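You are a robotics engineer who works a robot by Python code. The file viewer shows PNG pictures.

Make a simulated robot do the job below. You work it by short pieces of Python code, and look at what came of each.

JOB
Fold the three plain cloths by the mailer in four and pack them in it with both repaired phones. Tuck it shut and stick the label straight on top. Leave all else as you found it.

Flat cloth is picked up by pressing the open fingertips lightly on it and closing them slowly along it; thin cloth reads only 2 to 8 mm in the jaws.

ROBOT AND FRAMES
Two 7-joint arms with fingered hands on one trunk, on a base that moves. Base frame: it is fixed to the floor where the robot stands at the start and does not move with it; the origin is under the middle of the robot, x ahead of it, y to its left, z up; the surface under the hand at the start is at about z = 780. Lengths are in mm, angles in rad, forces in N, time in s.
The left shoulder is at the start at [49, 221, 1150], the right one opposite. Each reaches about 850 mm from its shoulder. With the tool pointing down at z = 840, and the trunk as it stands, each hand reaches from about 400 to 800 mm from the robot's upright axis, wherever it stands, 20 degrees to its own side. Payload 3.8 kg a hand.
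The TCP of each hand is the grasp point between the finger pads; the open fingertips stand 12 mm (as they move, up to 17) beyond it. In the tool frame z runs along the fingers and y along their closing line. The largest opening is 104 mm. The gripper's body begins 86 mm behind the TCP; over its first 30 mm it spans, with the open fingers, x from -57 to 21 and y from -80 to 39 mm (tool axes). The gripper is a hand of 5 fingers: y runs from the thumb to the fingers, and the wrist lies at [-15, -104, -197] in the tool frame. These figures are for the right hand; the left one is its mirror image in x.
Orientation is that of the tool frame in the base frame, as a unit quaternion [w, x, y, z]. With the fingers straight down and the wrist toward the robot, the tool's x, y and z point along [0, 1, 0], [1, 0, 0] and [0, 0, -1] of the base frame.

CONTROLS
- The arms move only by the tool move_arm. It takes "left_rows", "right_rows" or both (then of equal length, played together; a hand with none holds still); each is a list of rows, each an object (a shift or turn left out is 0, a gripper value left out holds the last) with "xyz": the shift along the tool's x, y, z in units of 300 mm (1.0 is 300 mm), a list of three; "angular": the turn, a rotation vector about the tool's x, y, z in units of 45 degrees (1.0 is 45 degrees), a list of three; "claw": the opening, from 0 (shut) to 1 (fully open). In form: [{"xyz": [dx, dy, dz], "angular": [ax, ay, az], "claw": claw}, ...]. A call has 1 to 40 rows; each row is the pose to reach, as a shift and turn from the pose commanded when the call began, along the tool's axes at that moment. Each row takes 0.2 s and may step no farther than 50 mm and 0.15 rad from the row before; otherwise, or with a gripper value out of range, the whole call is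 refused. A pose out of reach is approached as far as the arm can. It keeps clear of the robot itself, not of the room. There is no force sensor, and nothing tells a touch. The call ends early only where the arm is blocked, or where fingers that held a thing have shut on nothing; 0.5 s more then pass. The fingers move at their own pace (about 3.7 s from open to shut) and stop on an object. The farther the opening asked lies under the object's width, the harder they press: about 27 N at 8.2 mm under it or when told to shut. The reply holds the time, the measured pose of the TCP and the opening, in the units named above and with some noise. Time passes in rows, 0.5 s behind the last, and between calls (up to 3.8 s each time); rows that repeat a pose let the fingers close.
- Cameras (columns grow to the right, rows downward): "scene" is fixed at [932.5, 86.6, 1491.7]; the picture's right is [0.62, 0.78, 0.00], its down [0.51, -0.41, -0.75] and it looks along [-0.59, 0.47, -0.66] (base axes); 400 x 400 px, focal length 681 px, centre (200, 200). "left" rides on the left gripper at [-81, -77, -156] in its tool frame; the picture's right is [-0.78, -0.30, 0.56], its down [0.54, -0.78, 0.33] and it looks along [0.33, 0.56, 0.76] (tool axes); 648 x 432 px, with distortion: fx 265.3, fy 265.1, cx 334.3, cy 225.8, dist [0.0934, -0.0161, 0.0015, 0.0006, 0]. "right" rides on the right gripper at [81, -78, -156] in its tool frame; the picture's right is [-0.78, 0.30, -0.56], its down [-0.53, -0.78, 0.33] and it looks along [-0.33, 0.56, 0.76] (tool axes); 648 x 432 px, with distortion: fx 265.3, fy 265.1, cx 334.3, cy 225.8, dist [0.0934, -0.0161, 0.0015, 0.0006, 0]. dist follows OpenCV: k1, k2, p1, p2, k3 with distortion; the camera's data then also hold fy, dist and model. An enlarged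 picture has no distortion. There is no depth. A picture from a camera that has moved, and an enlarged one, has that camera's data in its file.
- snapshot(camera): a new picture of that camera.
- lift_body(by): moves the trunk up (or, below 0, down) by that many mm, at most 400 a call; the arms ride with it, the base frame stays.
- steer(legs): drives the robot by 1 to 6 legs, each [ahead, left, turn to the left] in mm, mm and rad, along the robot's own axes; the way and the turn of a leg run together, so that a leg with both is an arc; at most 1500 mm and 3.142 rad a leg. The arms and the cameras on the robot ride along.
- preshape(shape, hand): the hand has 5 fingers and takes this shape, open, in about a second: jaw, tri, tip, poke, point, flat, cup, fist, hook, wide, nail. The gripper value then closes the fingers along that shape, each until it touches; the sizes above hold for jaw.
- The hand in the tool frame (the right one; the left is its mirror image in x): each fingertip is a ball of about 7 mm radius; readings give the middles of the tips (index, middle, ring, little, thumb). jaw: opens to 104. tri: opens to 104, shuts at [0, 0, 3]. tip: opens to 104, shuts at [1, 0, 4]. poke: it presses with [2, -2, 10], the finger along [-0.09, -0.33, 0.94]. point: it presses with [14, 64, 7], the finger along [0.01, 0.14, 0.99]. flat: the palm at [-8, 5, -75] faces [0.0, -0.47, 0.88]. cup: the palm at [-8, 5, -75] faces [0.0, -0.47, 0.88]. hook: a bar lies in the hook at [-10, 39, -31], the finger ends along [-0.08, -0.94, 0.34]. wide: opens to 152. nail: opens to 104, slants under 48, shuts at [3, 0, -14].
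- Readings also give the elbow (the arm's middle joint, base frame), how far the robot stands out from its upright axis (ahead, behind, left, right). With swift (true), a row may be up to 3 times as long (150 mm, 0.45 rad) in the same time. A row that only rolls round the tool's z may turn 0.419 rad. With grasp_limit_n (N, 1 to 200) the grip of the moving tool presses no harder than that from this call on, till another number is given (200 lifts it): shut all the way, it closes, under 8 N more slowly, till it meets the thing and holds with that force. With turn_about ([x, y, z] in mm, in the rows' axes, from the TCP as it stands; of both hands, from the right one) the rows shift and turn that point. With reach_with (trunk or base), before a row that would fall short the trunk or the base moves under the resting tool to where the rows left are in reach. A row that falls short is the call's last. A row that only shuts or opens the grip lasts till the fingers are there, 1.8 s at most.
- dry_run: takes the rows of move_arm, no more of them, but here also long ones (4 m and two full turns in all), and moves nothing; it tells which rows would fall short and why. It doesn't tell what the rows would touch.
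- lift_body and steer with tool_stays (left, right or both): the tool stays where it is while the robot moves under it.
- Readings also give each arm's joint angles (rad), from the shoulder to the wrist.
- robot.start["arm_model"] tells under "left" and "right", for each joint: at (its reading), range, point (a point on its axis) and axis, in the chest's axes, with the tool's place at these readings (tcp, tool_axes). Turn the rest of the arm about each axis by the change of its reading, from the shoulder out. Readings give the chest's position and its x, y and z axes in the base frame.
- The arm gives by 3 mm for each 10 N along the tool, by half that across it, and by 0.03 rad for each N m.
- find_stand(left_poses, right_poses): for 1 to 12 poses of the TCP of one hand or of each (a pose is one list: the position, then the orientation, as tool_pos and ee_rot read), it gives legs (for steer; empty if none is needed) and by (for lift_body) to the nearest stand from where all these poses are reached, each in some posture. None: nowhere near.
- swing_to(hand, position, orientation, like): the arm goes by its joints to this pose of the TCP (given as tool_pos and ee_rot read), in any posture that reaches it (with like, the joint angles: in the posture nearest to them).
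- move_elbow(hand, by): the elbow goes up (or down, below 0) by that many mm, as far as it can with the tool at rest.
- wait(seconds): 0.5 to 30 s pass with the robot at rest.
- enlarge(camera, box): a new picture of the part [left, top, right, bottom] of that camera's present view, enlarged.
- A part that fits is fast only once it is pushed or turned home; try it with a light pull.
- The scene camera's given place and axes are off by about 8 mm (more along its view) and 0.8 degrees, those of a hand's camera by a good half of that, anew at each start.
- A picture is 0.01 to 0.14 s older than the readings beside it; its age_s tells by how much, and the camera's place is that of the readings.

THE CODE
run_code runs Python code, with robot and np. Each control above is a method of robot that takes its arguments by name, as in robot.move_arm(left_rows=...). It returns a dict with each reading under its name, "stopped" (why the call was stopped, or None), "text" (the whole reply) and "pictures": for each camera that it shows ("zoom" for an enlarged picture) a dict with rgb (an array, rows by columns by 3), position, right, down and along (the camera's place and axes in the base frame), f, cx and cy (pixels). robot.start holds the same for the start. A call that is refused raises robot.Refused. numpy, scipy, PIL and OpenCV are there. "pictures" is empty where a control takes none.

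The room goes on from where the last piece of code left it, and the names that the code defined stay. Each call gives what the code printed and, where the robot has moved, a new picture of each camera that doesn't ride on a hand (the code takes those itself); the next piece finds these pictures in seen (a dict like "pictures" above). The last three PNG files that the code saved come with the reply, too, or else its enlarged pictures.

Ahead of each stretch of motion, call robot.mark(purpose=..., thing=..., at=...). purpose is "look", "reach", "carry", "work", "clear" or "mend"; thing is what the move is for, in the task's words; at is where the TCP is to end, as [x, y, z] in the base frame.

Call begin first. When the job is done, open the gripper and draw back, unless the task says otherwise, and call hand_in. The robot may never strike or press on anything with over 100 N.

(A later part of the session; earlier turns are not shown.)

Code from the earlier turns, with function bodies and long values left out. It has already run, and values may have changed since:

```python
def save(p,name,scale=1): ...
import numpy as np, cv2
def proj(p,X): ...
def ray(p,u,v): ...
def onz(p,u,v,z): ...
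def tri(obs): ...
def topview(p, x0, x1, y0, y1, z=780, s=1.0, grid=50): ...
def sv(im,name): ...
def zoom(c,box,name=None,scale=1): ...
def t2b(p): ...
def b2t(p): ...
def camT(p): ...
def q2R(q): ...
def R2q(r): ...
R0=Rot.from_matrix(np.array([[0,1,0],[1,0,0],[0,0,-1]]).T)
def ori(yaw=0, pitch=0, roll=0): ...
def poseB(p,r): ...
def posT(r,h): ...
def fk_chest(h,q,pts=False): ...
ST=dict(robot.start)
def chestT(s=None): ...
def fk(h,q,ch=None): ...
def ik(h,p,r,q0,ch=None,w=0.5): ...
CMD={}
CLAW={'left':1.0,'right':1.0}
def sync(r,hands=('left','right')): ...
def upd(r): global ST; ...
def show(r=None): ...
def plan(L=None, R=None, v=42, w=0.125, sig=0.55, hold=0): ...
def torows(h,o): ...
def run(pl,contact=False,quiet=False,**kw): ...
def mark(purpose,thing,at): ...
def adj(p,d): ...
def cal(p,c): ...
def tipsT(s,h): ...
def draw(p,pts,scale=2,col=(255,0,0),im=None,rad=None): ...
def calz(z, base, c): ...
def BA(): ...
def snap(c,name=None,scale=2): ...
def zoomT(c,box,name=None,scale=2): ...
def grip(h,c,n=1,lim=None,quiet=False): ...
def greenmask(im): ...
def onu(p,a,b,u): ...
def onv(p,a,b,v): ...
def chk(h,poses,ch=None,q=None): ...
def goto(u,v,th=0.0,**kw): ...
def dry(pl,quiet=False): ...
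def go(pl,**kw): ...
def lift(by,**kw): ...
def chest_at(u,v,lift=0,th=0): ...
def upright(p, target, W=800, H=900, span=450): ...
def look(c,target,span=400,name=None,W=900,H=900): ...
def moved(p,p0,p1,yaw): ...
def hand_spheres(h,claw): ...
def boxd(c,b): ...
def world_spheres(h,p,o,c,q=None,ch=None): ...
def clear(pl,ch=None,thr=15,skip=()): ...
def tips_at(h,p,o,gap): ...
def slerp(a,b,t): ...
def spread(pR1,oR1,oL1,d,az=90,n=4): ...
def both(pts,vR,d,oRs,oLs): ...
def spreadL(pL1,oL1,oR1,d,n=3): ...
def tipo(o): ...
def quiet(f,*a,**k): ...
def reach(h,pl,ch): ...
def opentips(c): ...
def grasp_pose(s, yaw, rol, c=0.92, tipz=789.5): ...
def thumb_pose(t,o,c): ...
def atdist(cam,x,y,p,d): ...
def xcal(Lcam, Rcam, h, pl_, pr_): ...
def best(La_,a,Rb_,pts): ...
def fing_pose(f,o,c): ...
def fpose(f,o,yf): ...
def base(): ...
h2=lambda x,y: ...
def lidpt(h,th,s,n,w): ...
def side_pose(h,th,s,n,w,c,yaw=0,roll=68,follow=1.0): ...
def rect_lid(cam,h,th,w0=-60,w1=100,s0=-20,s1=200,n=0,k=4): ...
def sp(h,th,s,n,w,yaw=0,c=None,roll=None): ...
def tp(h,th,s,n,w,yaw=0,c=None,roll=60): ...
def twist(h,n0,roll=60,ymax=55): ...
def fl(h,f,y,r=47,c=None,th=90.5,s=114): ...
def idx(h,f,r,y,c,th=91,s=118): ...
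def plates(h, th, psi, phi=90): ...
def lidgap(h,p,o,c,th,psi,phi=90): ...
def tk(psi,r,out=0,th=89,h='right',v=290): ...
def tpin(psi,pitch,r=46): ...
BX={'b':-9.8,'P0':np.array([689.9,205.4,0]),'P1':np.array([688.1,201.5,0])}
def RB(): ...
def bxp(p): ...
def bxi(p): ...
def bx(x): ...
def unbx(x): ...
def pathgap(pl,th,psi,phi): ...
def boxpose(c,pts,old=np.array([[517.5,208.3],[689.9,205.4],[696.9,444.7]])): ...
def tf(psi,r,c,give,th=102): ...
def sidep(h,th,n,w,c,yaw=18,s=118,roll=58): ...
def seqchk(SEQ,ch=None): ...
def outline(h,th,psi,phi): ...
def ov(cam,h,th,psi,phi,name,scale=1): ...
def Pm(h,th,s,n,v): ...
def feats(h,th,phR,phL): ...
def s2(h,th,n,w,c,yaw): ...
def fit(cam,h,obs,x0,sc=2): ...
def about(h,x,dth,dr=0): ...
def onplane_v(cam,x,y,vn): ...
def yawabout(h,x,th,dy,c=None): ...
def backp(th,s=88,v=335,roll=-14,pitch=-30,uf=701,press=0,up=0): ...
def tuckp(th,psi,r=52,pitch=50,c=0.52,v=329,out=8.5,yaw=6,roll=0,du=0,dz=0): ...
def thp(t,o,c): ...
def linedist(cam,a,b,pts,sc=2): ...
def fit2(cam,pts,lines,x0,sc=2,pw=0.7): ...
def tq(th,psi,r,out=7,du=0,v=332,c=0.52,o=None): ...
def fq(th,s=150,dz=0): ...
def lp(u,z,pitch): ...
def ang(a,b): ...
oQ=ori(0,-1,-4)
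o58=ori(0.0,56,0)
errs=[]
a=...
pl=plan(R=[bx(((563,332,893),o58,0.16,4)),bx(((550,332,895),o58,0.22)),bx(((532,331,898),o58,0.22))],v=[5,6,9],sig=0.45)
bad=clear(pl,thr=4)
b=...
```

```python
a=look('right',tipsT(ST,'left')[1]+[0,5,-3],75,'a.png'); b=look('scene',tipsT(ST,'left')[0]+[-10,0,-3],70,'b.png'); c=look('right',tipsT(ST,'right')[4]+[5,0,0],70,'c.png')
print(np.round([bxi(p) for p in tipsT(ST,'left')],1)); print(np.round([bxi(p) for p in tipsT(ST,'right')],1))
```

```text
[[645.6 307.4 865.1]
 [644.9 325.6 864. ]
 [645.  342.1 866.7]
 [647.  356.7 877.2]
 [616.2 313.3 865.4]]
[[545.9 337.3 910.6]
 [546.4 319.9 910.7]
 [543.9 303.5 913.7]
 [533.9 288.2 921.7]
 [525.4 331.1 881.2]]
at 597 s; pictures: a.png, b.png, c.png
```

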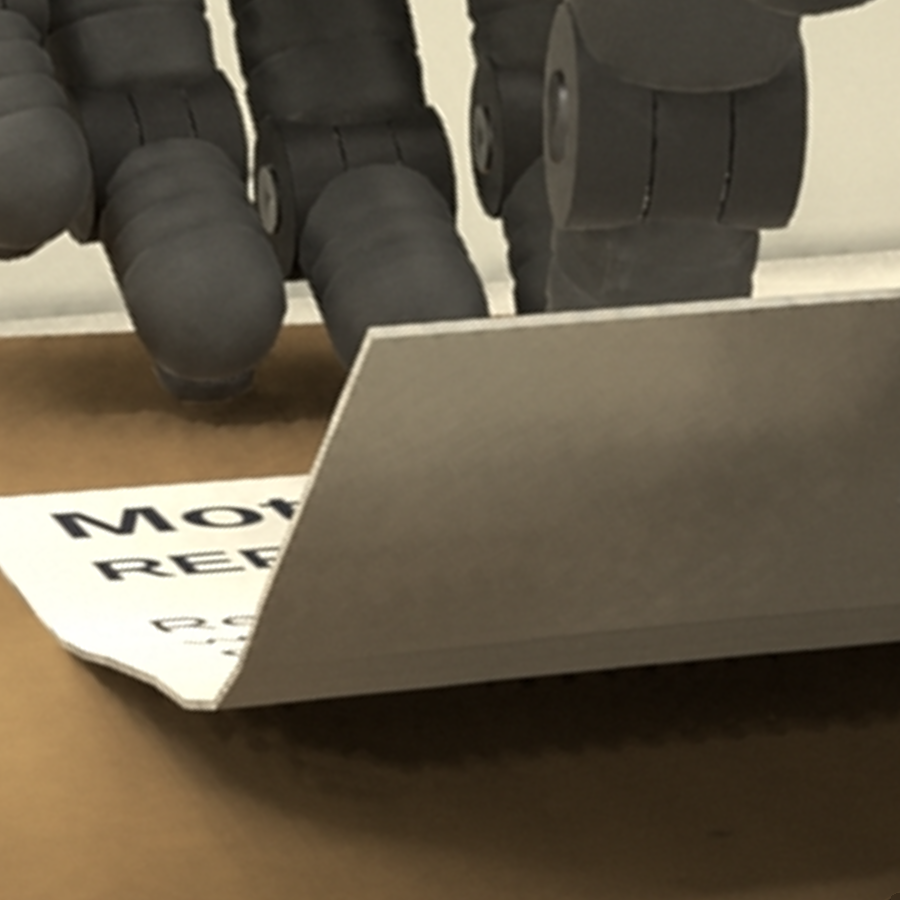

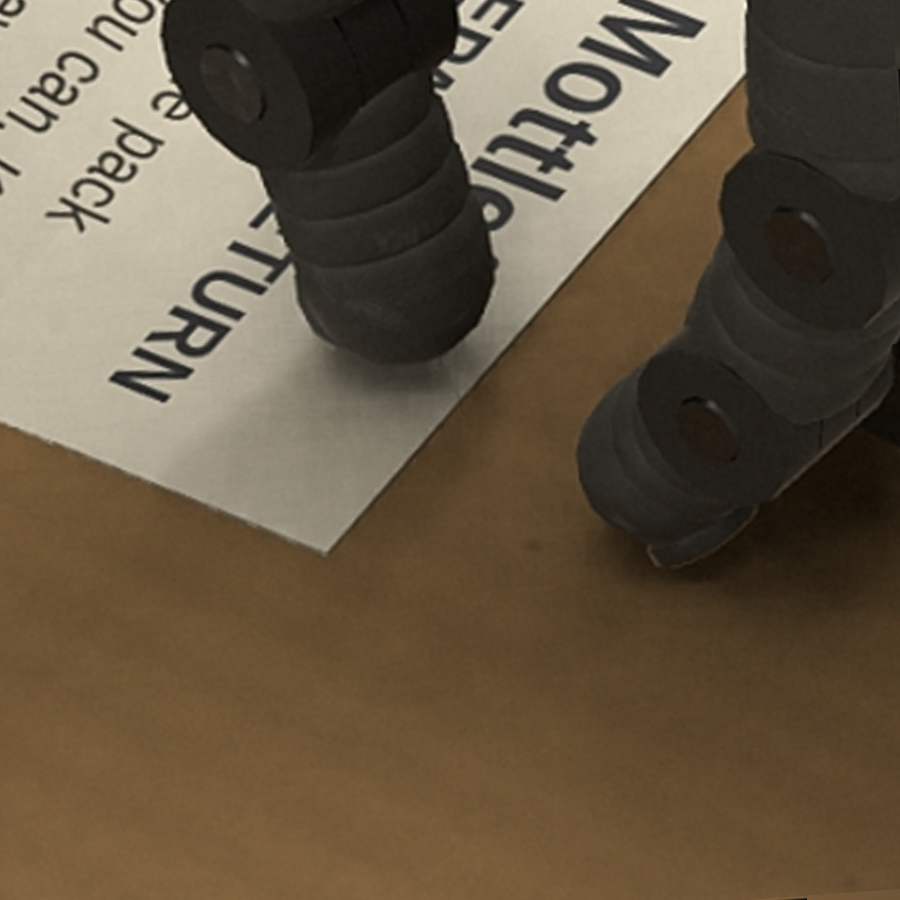

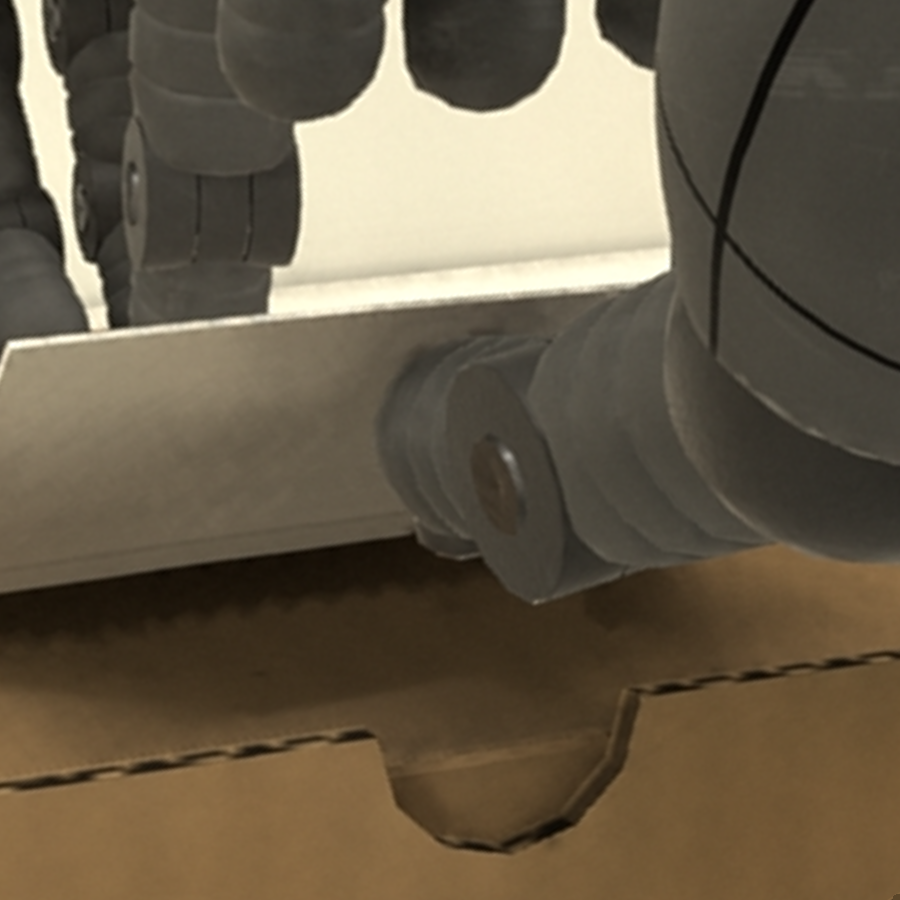

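```python
def lth(u,v,z,pitch=-24,c=0.52,roll=-8): return thp((u,v,z),ori(0,pitch,roll),c)
o60=ori(0,59,0)
Lw=[bx(((636,316,884),ori(0,-4,-5),0.2)),lth(640,325,896,-16,0.45),lth(644,326,884)]
Rw=[None,bx(((528.5,331.2,887.5),o60,0.06)),bx(((529,331.2,886),o60,0.0))]
pl=plan(L=Lw,R=Rw,v=[9,10,7],w=0.08,sig=0.45); print(len(pl['left']))
pathgap(pl,0,90,90); bad=clear(pl,thr=10); chk('left',[pl['left'][-1][:2]])
if not bad and dry(pl):
    mark('mend','label',pl['right'][-1][0]); run(pl,quiet=True); grip('right',0.0,1,12)
    R33=snap('right','r33.png'); b=look('scene',bxp((605,320,865)),220,'b.png'); L33=snap('left','l33.png')
    print(np.round([bxi(p) for p in tipsT(ST,'left')],1)); print(np.round([bxi(p) for p in tipsT(ST,'right')],1))
```

```text
11
left {'panel': (-7, 0, 4), 'wallB': (1, 8, 4)}
right {'panel': (3, 6, 16), 'tuck': (3, 7, 16), 'wallF': (8, 6, 16)}
clearance (mm,row,sphere): ok
left [690. 323. 872.] err 0.0 0.0 q [ 1.5   0.26 -1.35  0.87  1.34 -1.31  0.45] elb [ 392.  523. 1101.] wr [ 682.  368. 1091.]
dry 11 rows: every row is in reach
right gap 7.4 dp [-0.1  0.1  0.1] [[5.6, 7.7, 2.7], [-10.8, 9.8, 2.5], [-27.8, 5.6, 0.1], [-42.1, 8.2, -12.3], [1.1, -3.7, 0.5]] t 600.9 None
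[[707.3 319.6 855.7]
 [705.8 336.3 853.3]
 [706.6 352.9 855.3]
 [713.5 370.5 862.5]
 [643.5 325.2 883.4]]
[[535.2 336.8 891.3]
 [536.1 320.4 893.1]
 [531.9 303.4 890.7]
 [522.6 289.1 899.3]
 [527.4 332.4 882.7]]
at 601 s; pictures: scene, r33.png, b.png, l33.png
```

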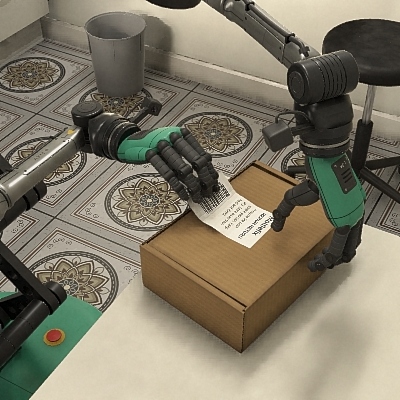

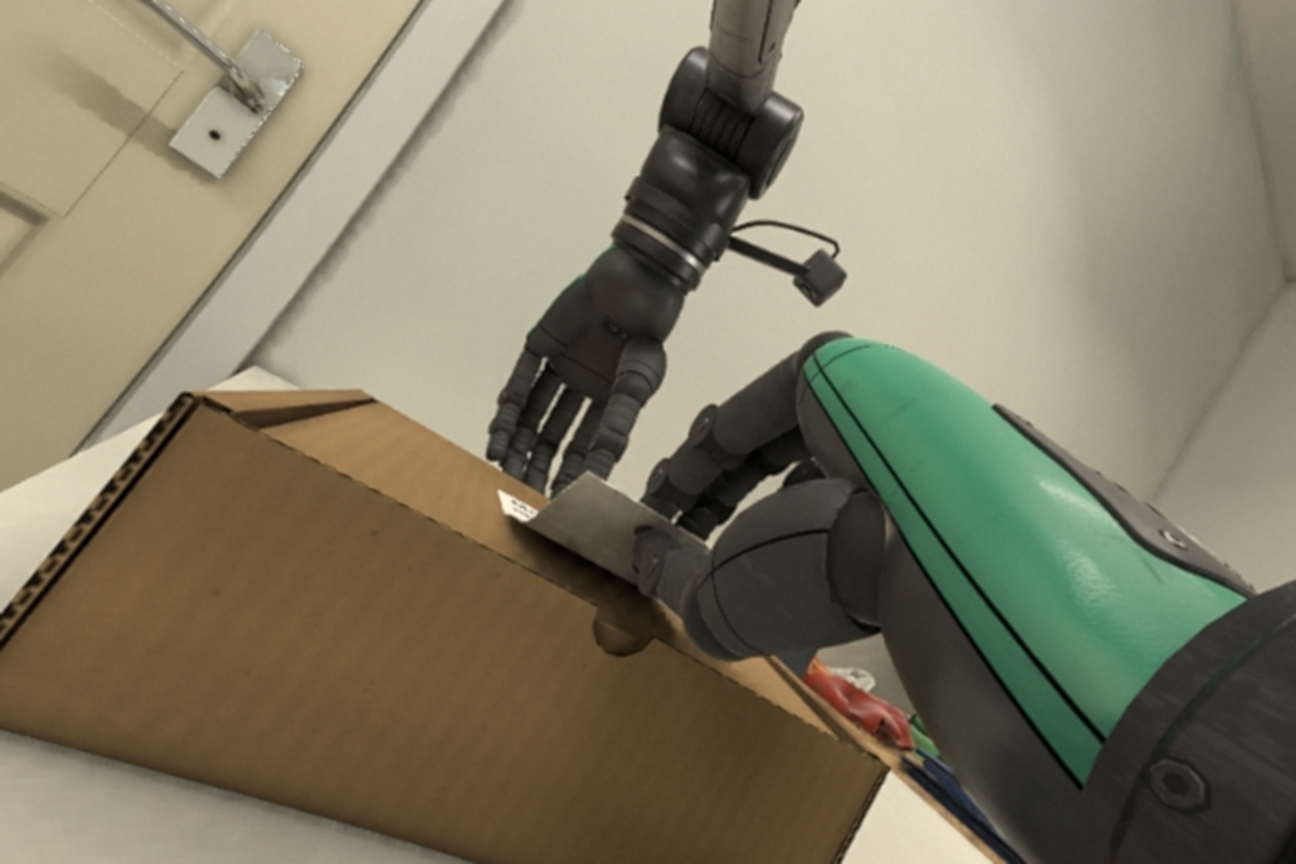

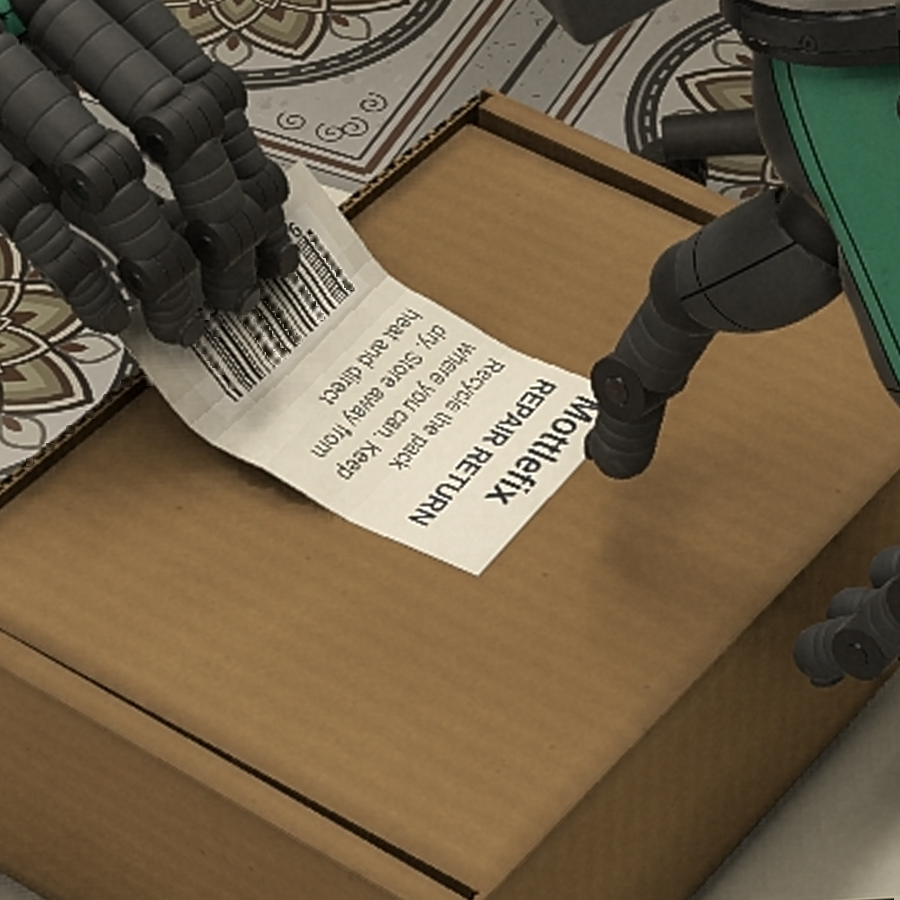

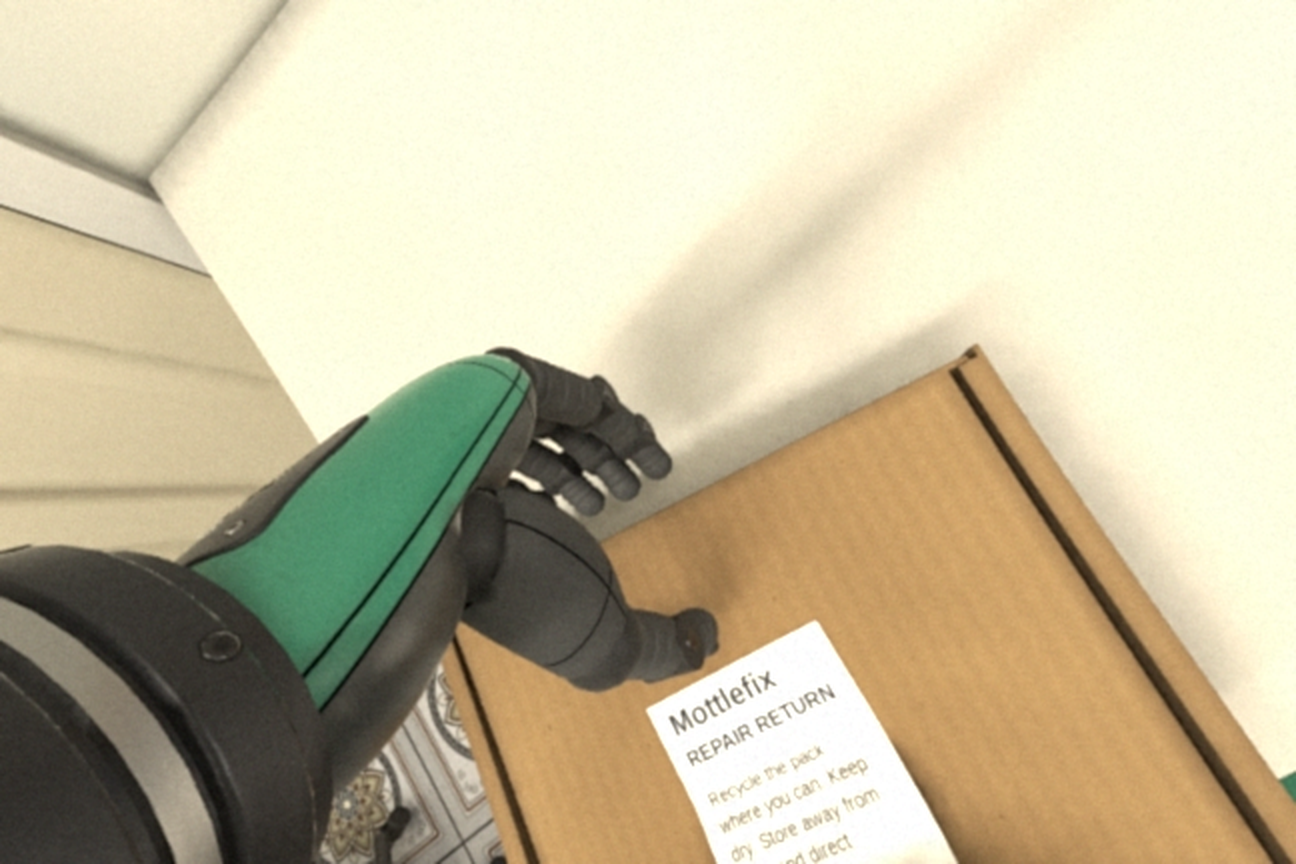

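```python
def labmeas(c,far_,side_=None,sc=1):
    f=lambda L:[bxi(onz(c,x/sc,y/sc,858)) for x,y in L]
    print('far',ang(*f(far_)),np.round(f(far_),1).tolist(),'side',ang(*f(side_)) if side_ else '')
labmeas(L33,[(816,620),(646,708)],[(816,620),(870,712)],2); labmeas(b,[(479,575),(590,453)],[(479,575),(353,522)])
print('back edge',ang(*[bxi(onz(L33,x/2,y/2,860)) for x,y in[(950,366),(607,541)]]))
pl=plan(R=[bx(((537,331.2,886),o60,0.0))],v=4,sig=0.4)
if dry(pl):
    mark('mend','label',pl['right'][-1][0]); run(pl,quiet=True)
    b=look('scene',bxp((605,320,865)),220,'b.png'); L34=snap('left','l34.png')
```

```text
far 92.7 [[629.5, 292.6, 858.0], [625.9, 367.0, 858.0]] side -177.9
far 92.6 [[631.7, 294.5, 858.0], [629.4, 345.3, 858.0]] side -175.4
back edge 89.1
dry 4 rows: every row is in reach
at 602 s; pictures: scene, b.png, l34.png
```

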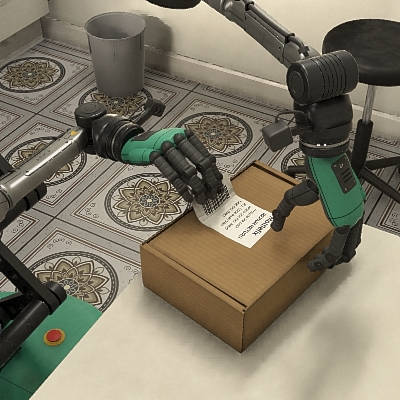

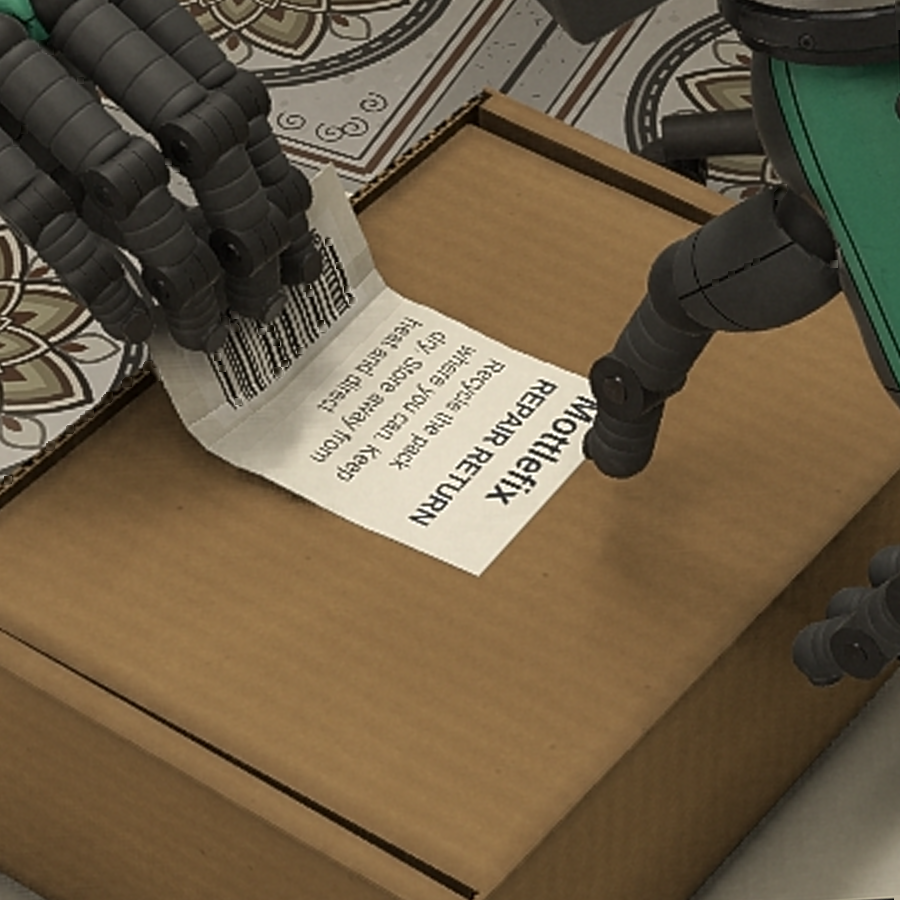

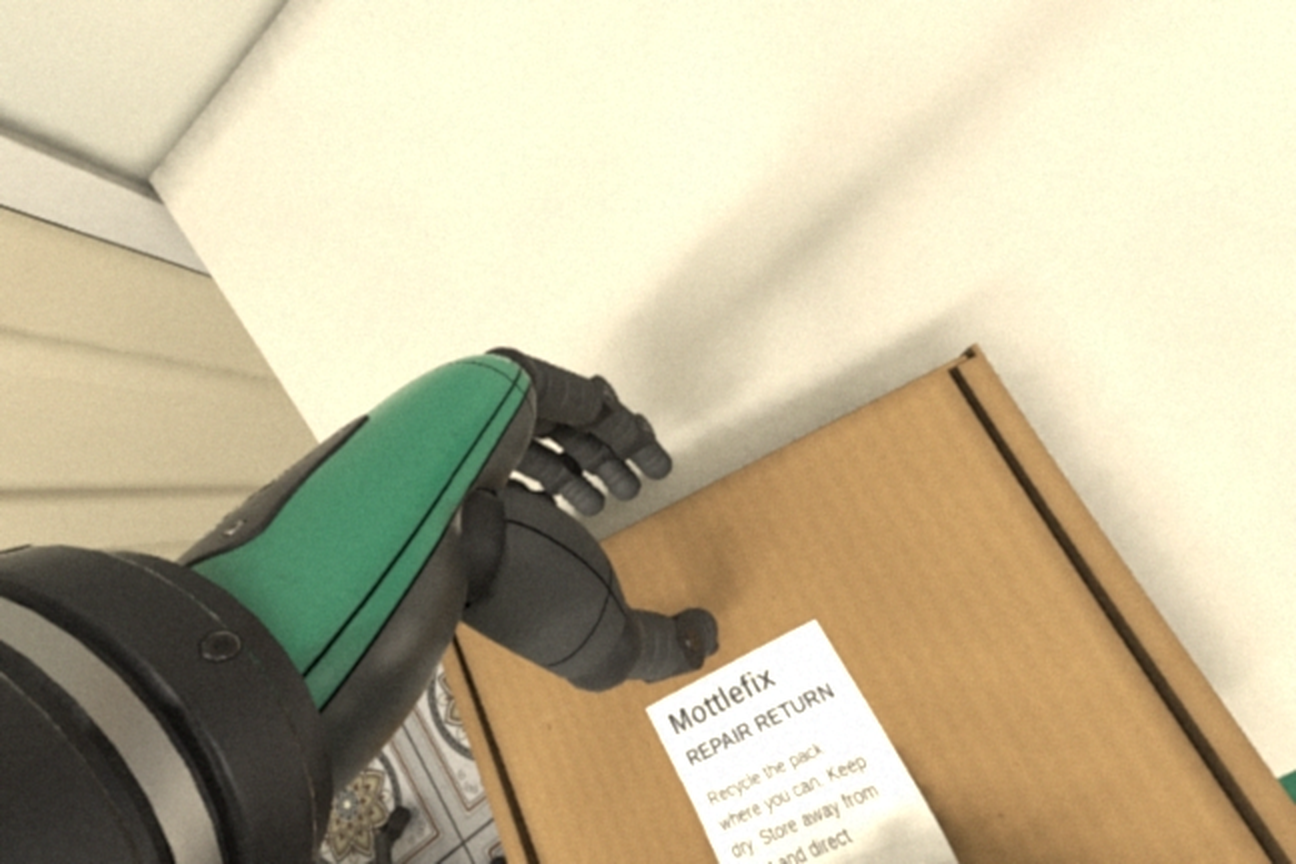

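```python
c=robot.snapshot(camera='scene')
print(c.keys())
```

```text
dict_keys(['stopped', 'text', 'taken', 'pictures'])
at 602 s; pictures: none, as the robot has not moved
```

```python
sc=look('scene',bxp((590,328,865)),330,'a.png')
cl=look('left',bxp((600,328,865)),260,'b.png')
cr=look('right',bxp((590,328,865)),260,'c.png')
for h in ('left','right'):
    p,o=posT(ST,h); print(h,np.round(bxi(p),1),(RB().inv()*o*R0.inv()).as_euler('ZYX',degrees=True).round(1),CLAW[h], np.round([bxi(t) for t in tipsT(ST,h)]).tolist())
print(BX)
```

```text
left [676.6 325.9 872.6] [-0.2 23.8 -8. ] 0.52 [[707.0, 320.0, 856.0], [705.0, 336.0, 854.0], [706.0, 353.0, 856.0], [713.0, 370.0, 863.0], [643.0, 325.0, 884.0]]
right [535.6 331.7 886.9] [ -0.4 -58.8   0.5] 0.0 [[542.0, 337.0, 892.0], [543.0, 321.0, 894.0], [539.0, 304.0, 892.0], [528.0, 290.0, 898.0], [534.0, 331.0, 885.0]]
{'b': -11.511660073303243, 'P0': array([634.77, 286.13,   0.  ]), 'P1': array([640.97, 292.08,   0.  ])}
at 602 s; pictures: a.png, b.png, c.png
```

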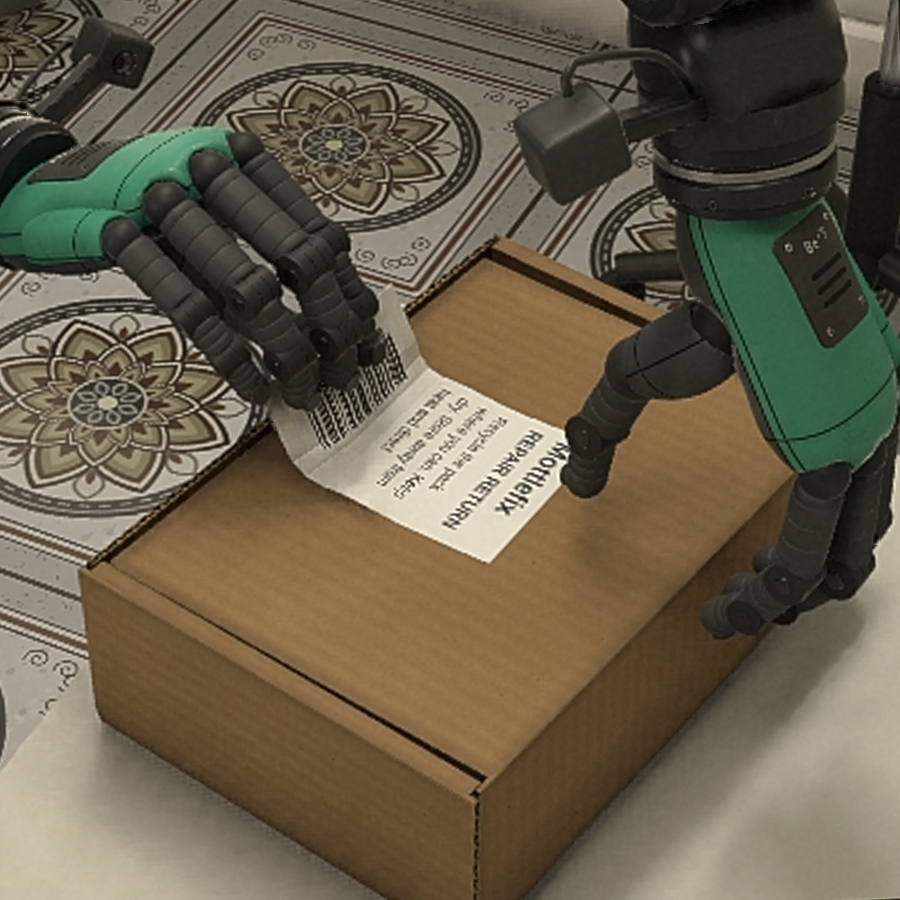

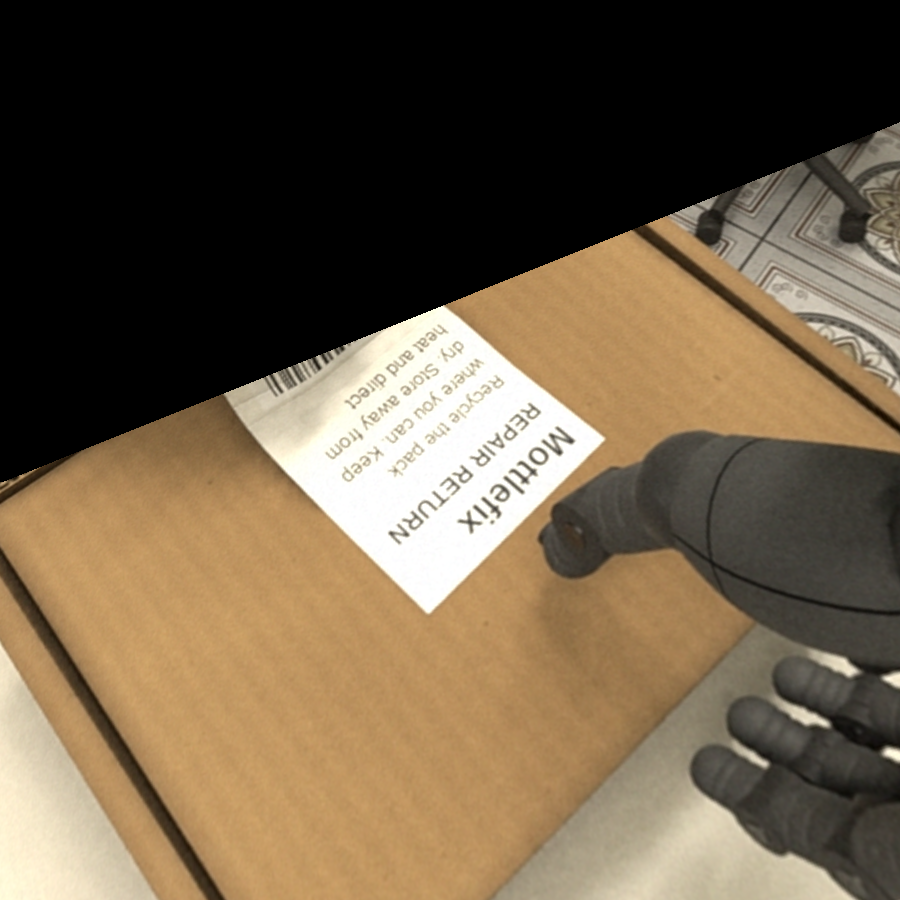

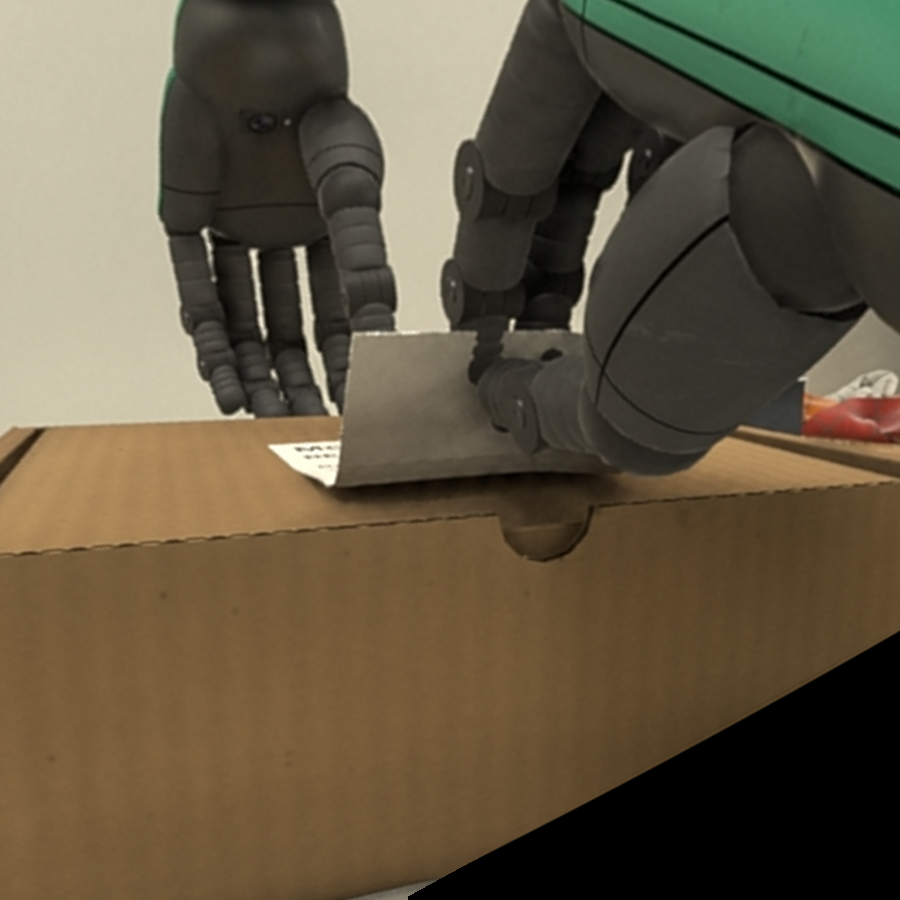

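```python
pl=plan(L=[lth(644,326,862),None],R=[bx(((542,331.2,892),o60,0.0)),bx(((560,331.5,918),o60,0.0))],v=[8,7],sig=0.5)
full=plan(L=[lth(644,326,862),None],R=[bx(((542,331.2,892),o60,0.0)),bx(((584,332.5,958),o60,0.0))],v=[8,7],sig=0.5)
clear(full,thr=40); print(dry(pl))
mark('mend','label',bxp((560,331.5,918)))
r=run(pl,contact=True)
sc=look('scene',bxp((590,328,865)),330,'a.png')
cl=look('left',bxp((600,328,865)),260,'b.png')
cr=look('right',bxp((590,328,865)),260,'c.png')
for h in ('left','right'):
    p,o=posT(ST,h); print(h,np.round(bxi(p),1), np.round([bxi(t) for t in tipsT(ST,h)]).tolist())
```

```text
clearance (mm,row,sphere): {'hands': (37, 15, (33, 3))}
dry 9 rows: every row is in reach
True
left p [690.  323.3 851.9] y [ 0.89 -0.18 -0.41] z [-0.43 -0.06 -0.9 ] gap 54.0 q [ 1.5   0.26 -1.43  0.85  1.39 -1.25  0.45] elb [ 393.  522. 1098.]
right p [576.8 350.8 918.5] y [ 0.5  -0.1   0.86] z [ 0.84 -0.17 -0.51] gap 7.0 q [ 0.86  0.03 -1.47  1.58 -0.96 -1.68  1.5 ] elb [308.  55. 935.]
t 604.3 base [ 64.2 253.8] 0.009 chest [  71.  252. 1158.] bow 7.7 [-230.0, 226.0] stopped None
left [676.6 326.5 851.9] [[707.0, 320.0, 835.0], [705.0, 337.0, 833.0], [706.0, 354.0, 835.0], [713.0, 371.0, 842.0], [643.0, 326.0, 864.0]]
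right [560.2 330.8 918.5] [[566.0, 336.0, 924.0], [567.0, 320.0, 926.0], [562.0, 304.0, 922.0], [553.0, 289.0, 930.0], [559.0, 332.0, 917.0]]
at 604 s; pictures: scene, a.png, b.png, c.png
```

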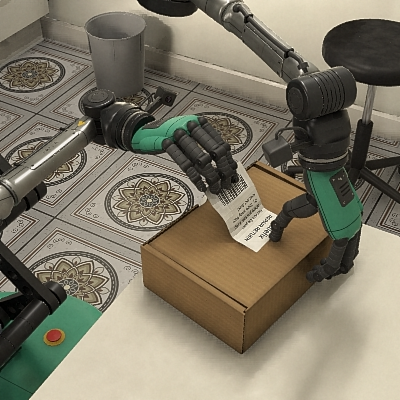

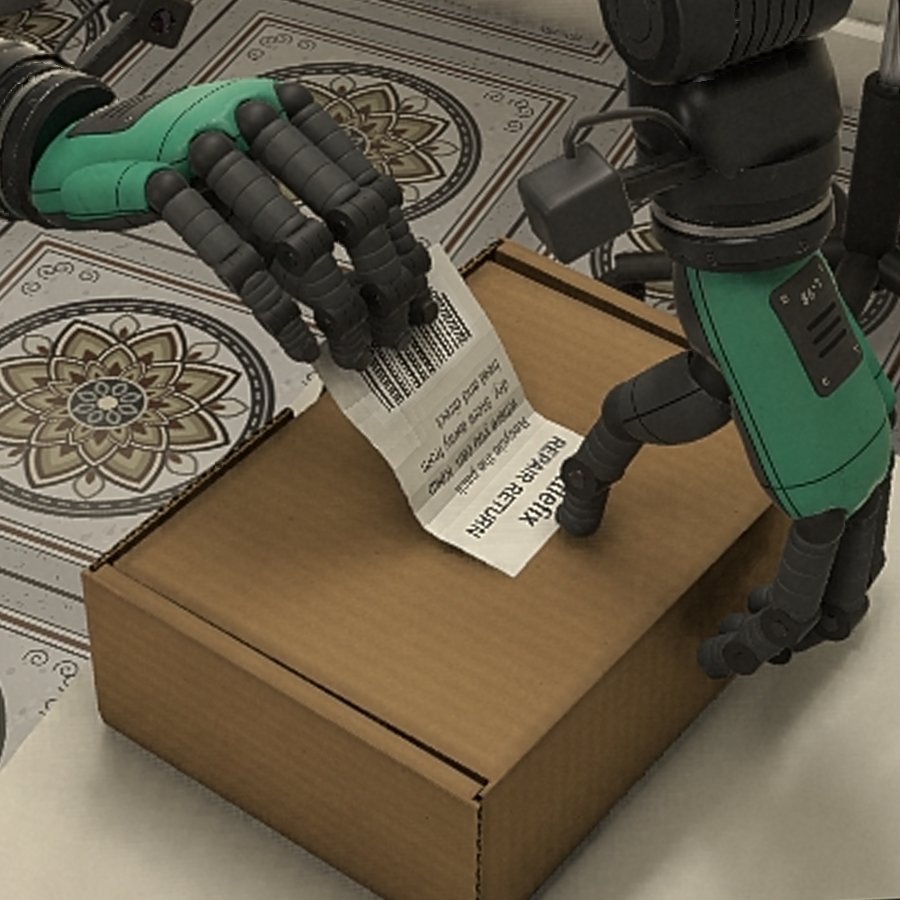

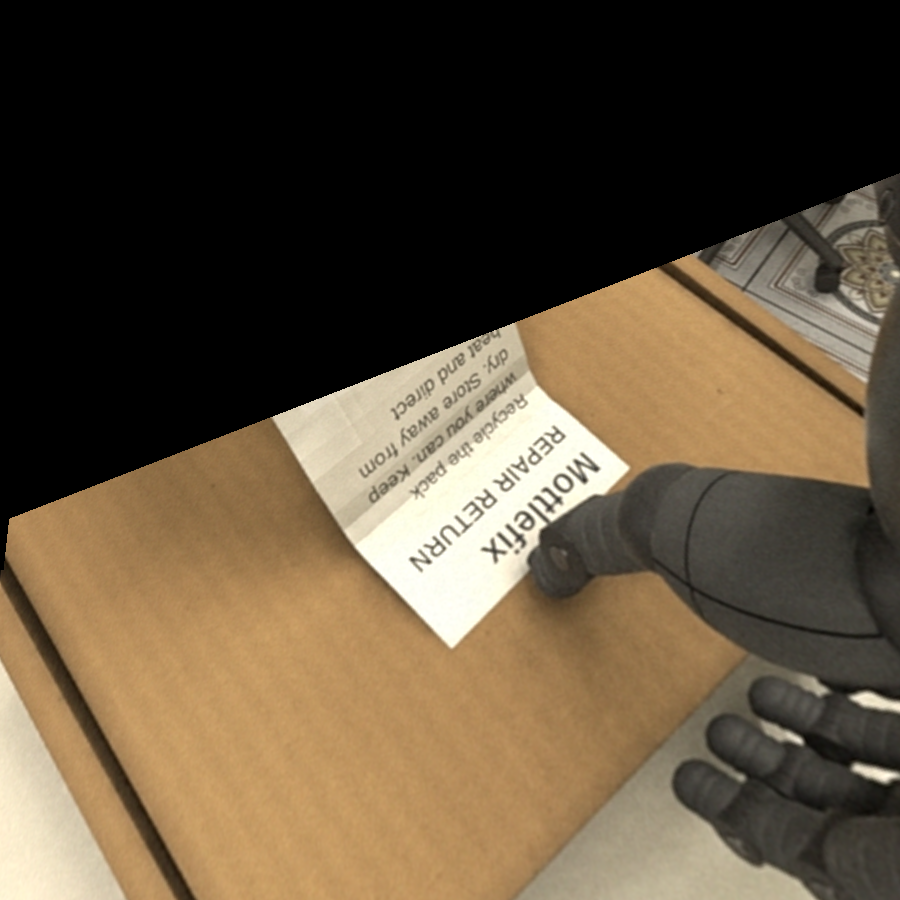

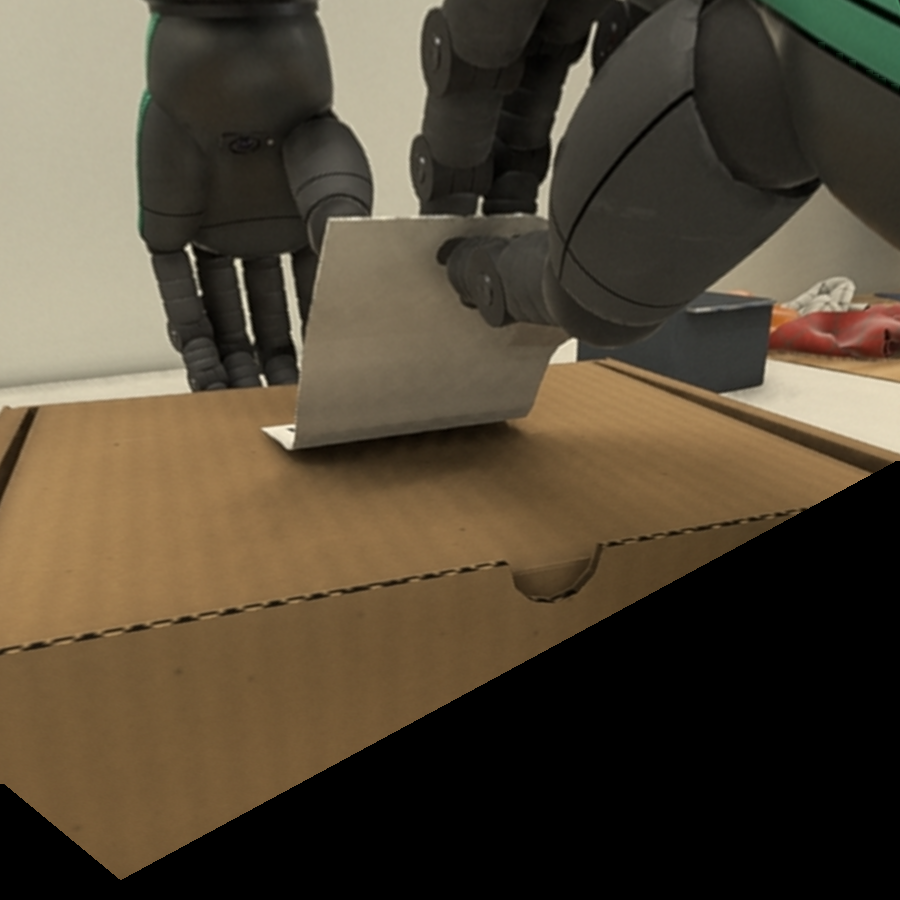

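```python
labmeas(cl,[(452,648),(630,467)],[(357,548),(452,648)])
print(np.round(bxi(onz(sc,514,576,858)),1))
z1=look('left',bxp((630,328,860)),120,'a.png')
z2=look('right',bxp((610,345,865)),130,'b.png')
z3=look('scene',bxp((615,325,865)),150,'c.png')
```

```text
far 93.6 [[641.4, 292.1, 858.0], [636.7, 366.8, 858.0]] side 2.5
[642.4 294.3 858. ]
at 604 s; pictures: a.png, b.png, c.png
```

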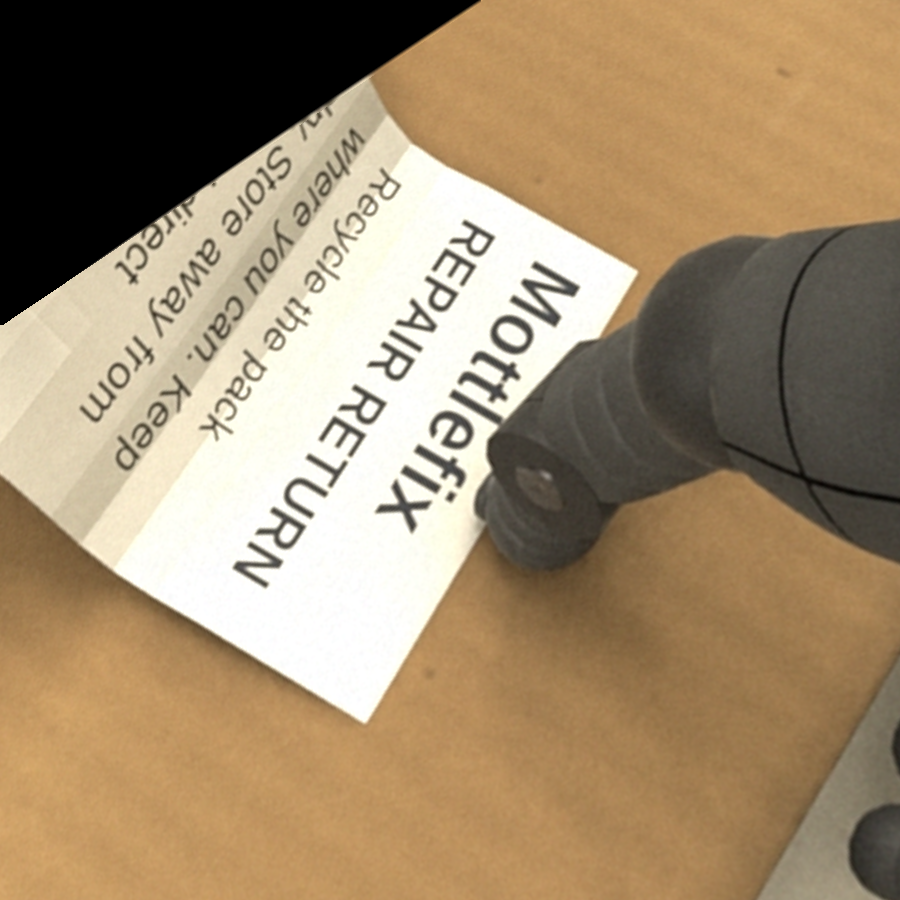

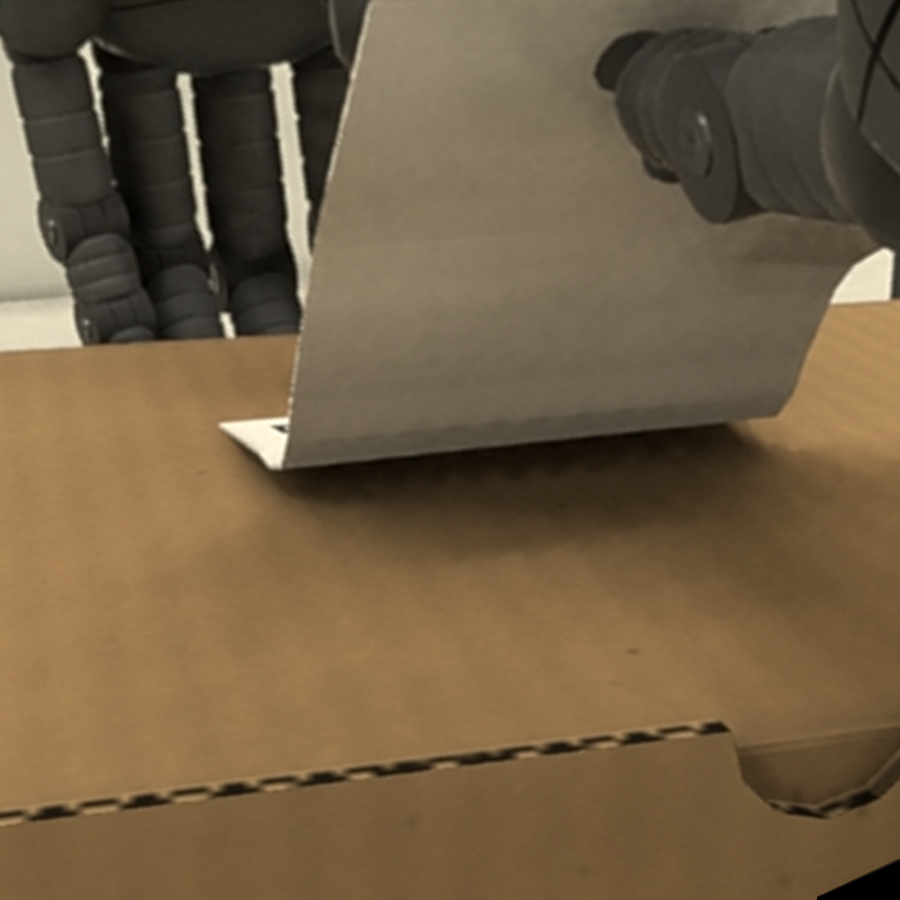

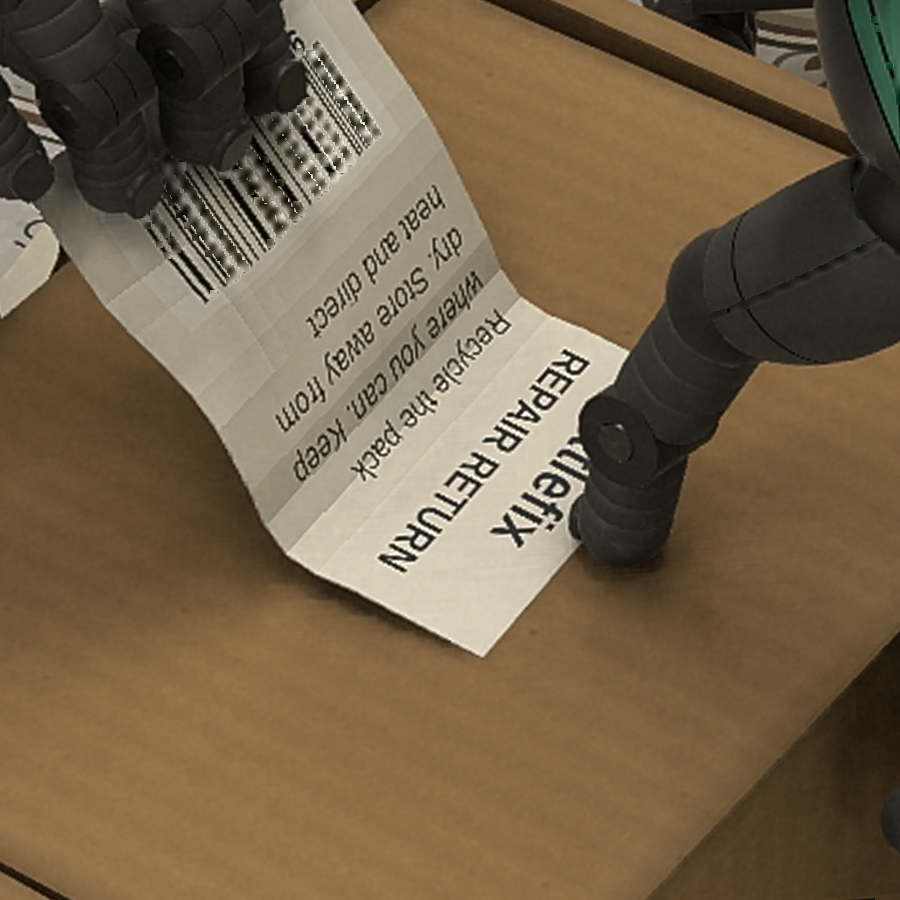

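```python
oY=ori(-4.7,59,0)
pl=plan(L=[lth(648,326,890),lth(650,326,898),None,lth(646,326,884)],
        R=[bx(((563,331.5,925),o60,0.0)),bx(((593,333,931),oY,0.0)),bx(((581,333.3,912),oY,0.0)),bx(((566,333.5,890),oY,0.0))],v=[12,12,9,8],sig=0.5)
clear(pl,thr=40); pathgap(pl,0,90,90); ok=dry(pl)
if ok:
    mark('mend','label',bxp((566,333.5,890)))
    r=run(pl)
    sc=look('scene',bxp((610,328,865)),300,'a.png')
    cl=look('left',bxp((620,328,865)),260,'b.png')
    cr=look('right',bxp((600,328,865)),260,'c.png')
    for h in ('left','right'):
        p,o=posT(ST,h); print(h,np.round(bxi(p),1), np.round([bxi(t) for t in tipsT(ST,h)]).tolist())
```

```text
clearance (mm,row,sphere): ok
left {'panel': (-4, 0, 16), 'wallB': (3, 0, 4)}
right {'panel': (8, 12, 16), 'tuck': (16, 12, 17), 'wallF': (19, 12, 18)}
dry 13 rows: every row is in reach
left p [691.5 323.1 872. ] y [ 0.9  -0.18 -0.41] z [-0.42 -0.06 -0.91] gap 53.3 q [ 1.55  0.27 -1.46  0.87  1.42 -1.27  0.46] elb [ 394.  525. 1111.]
right p [583.9 352.4 889.5] y [ 0.49 -0.14  0.86] z [ 0.82 -0.24 -0.51] gap 7.0 q [ 0.88 -0.05 -1.52  1.4  -0.92 -1.75  1.6 ] elb [311.  77. 941.]
t 607.3 base [ 64.3 253.7] 0.009 chest [  71.  252. 1157.] bow 7.8 [-230.0, 226.0] stopped None
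left [678.1 326.6 872. ] [[708.0, 320.0, 855.0], [707.0, 337.0, 853.0], [708.0, 354.0, 855.0], [714.0, 371.0, 862.0], [645.0, 327.0, 883.0]]
right [566.8 333.9 889.5] [[574.0, 339.0, 895.0], [573.0, 323.0, 897.0], [567.0, 307.0, 892.0], [556.0, 293.0, 901.0], [565.0, 335.0, 888.0]]
at 607 s; pictures: scene, a.png, b.png, c.png
```

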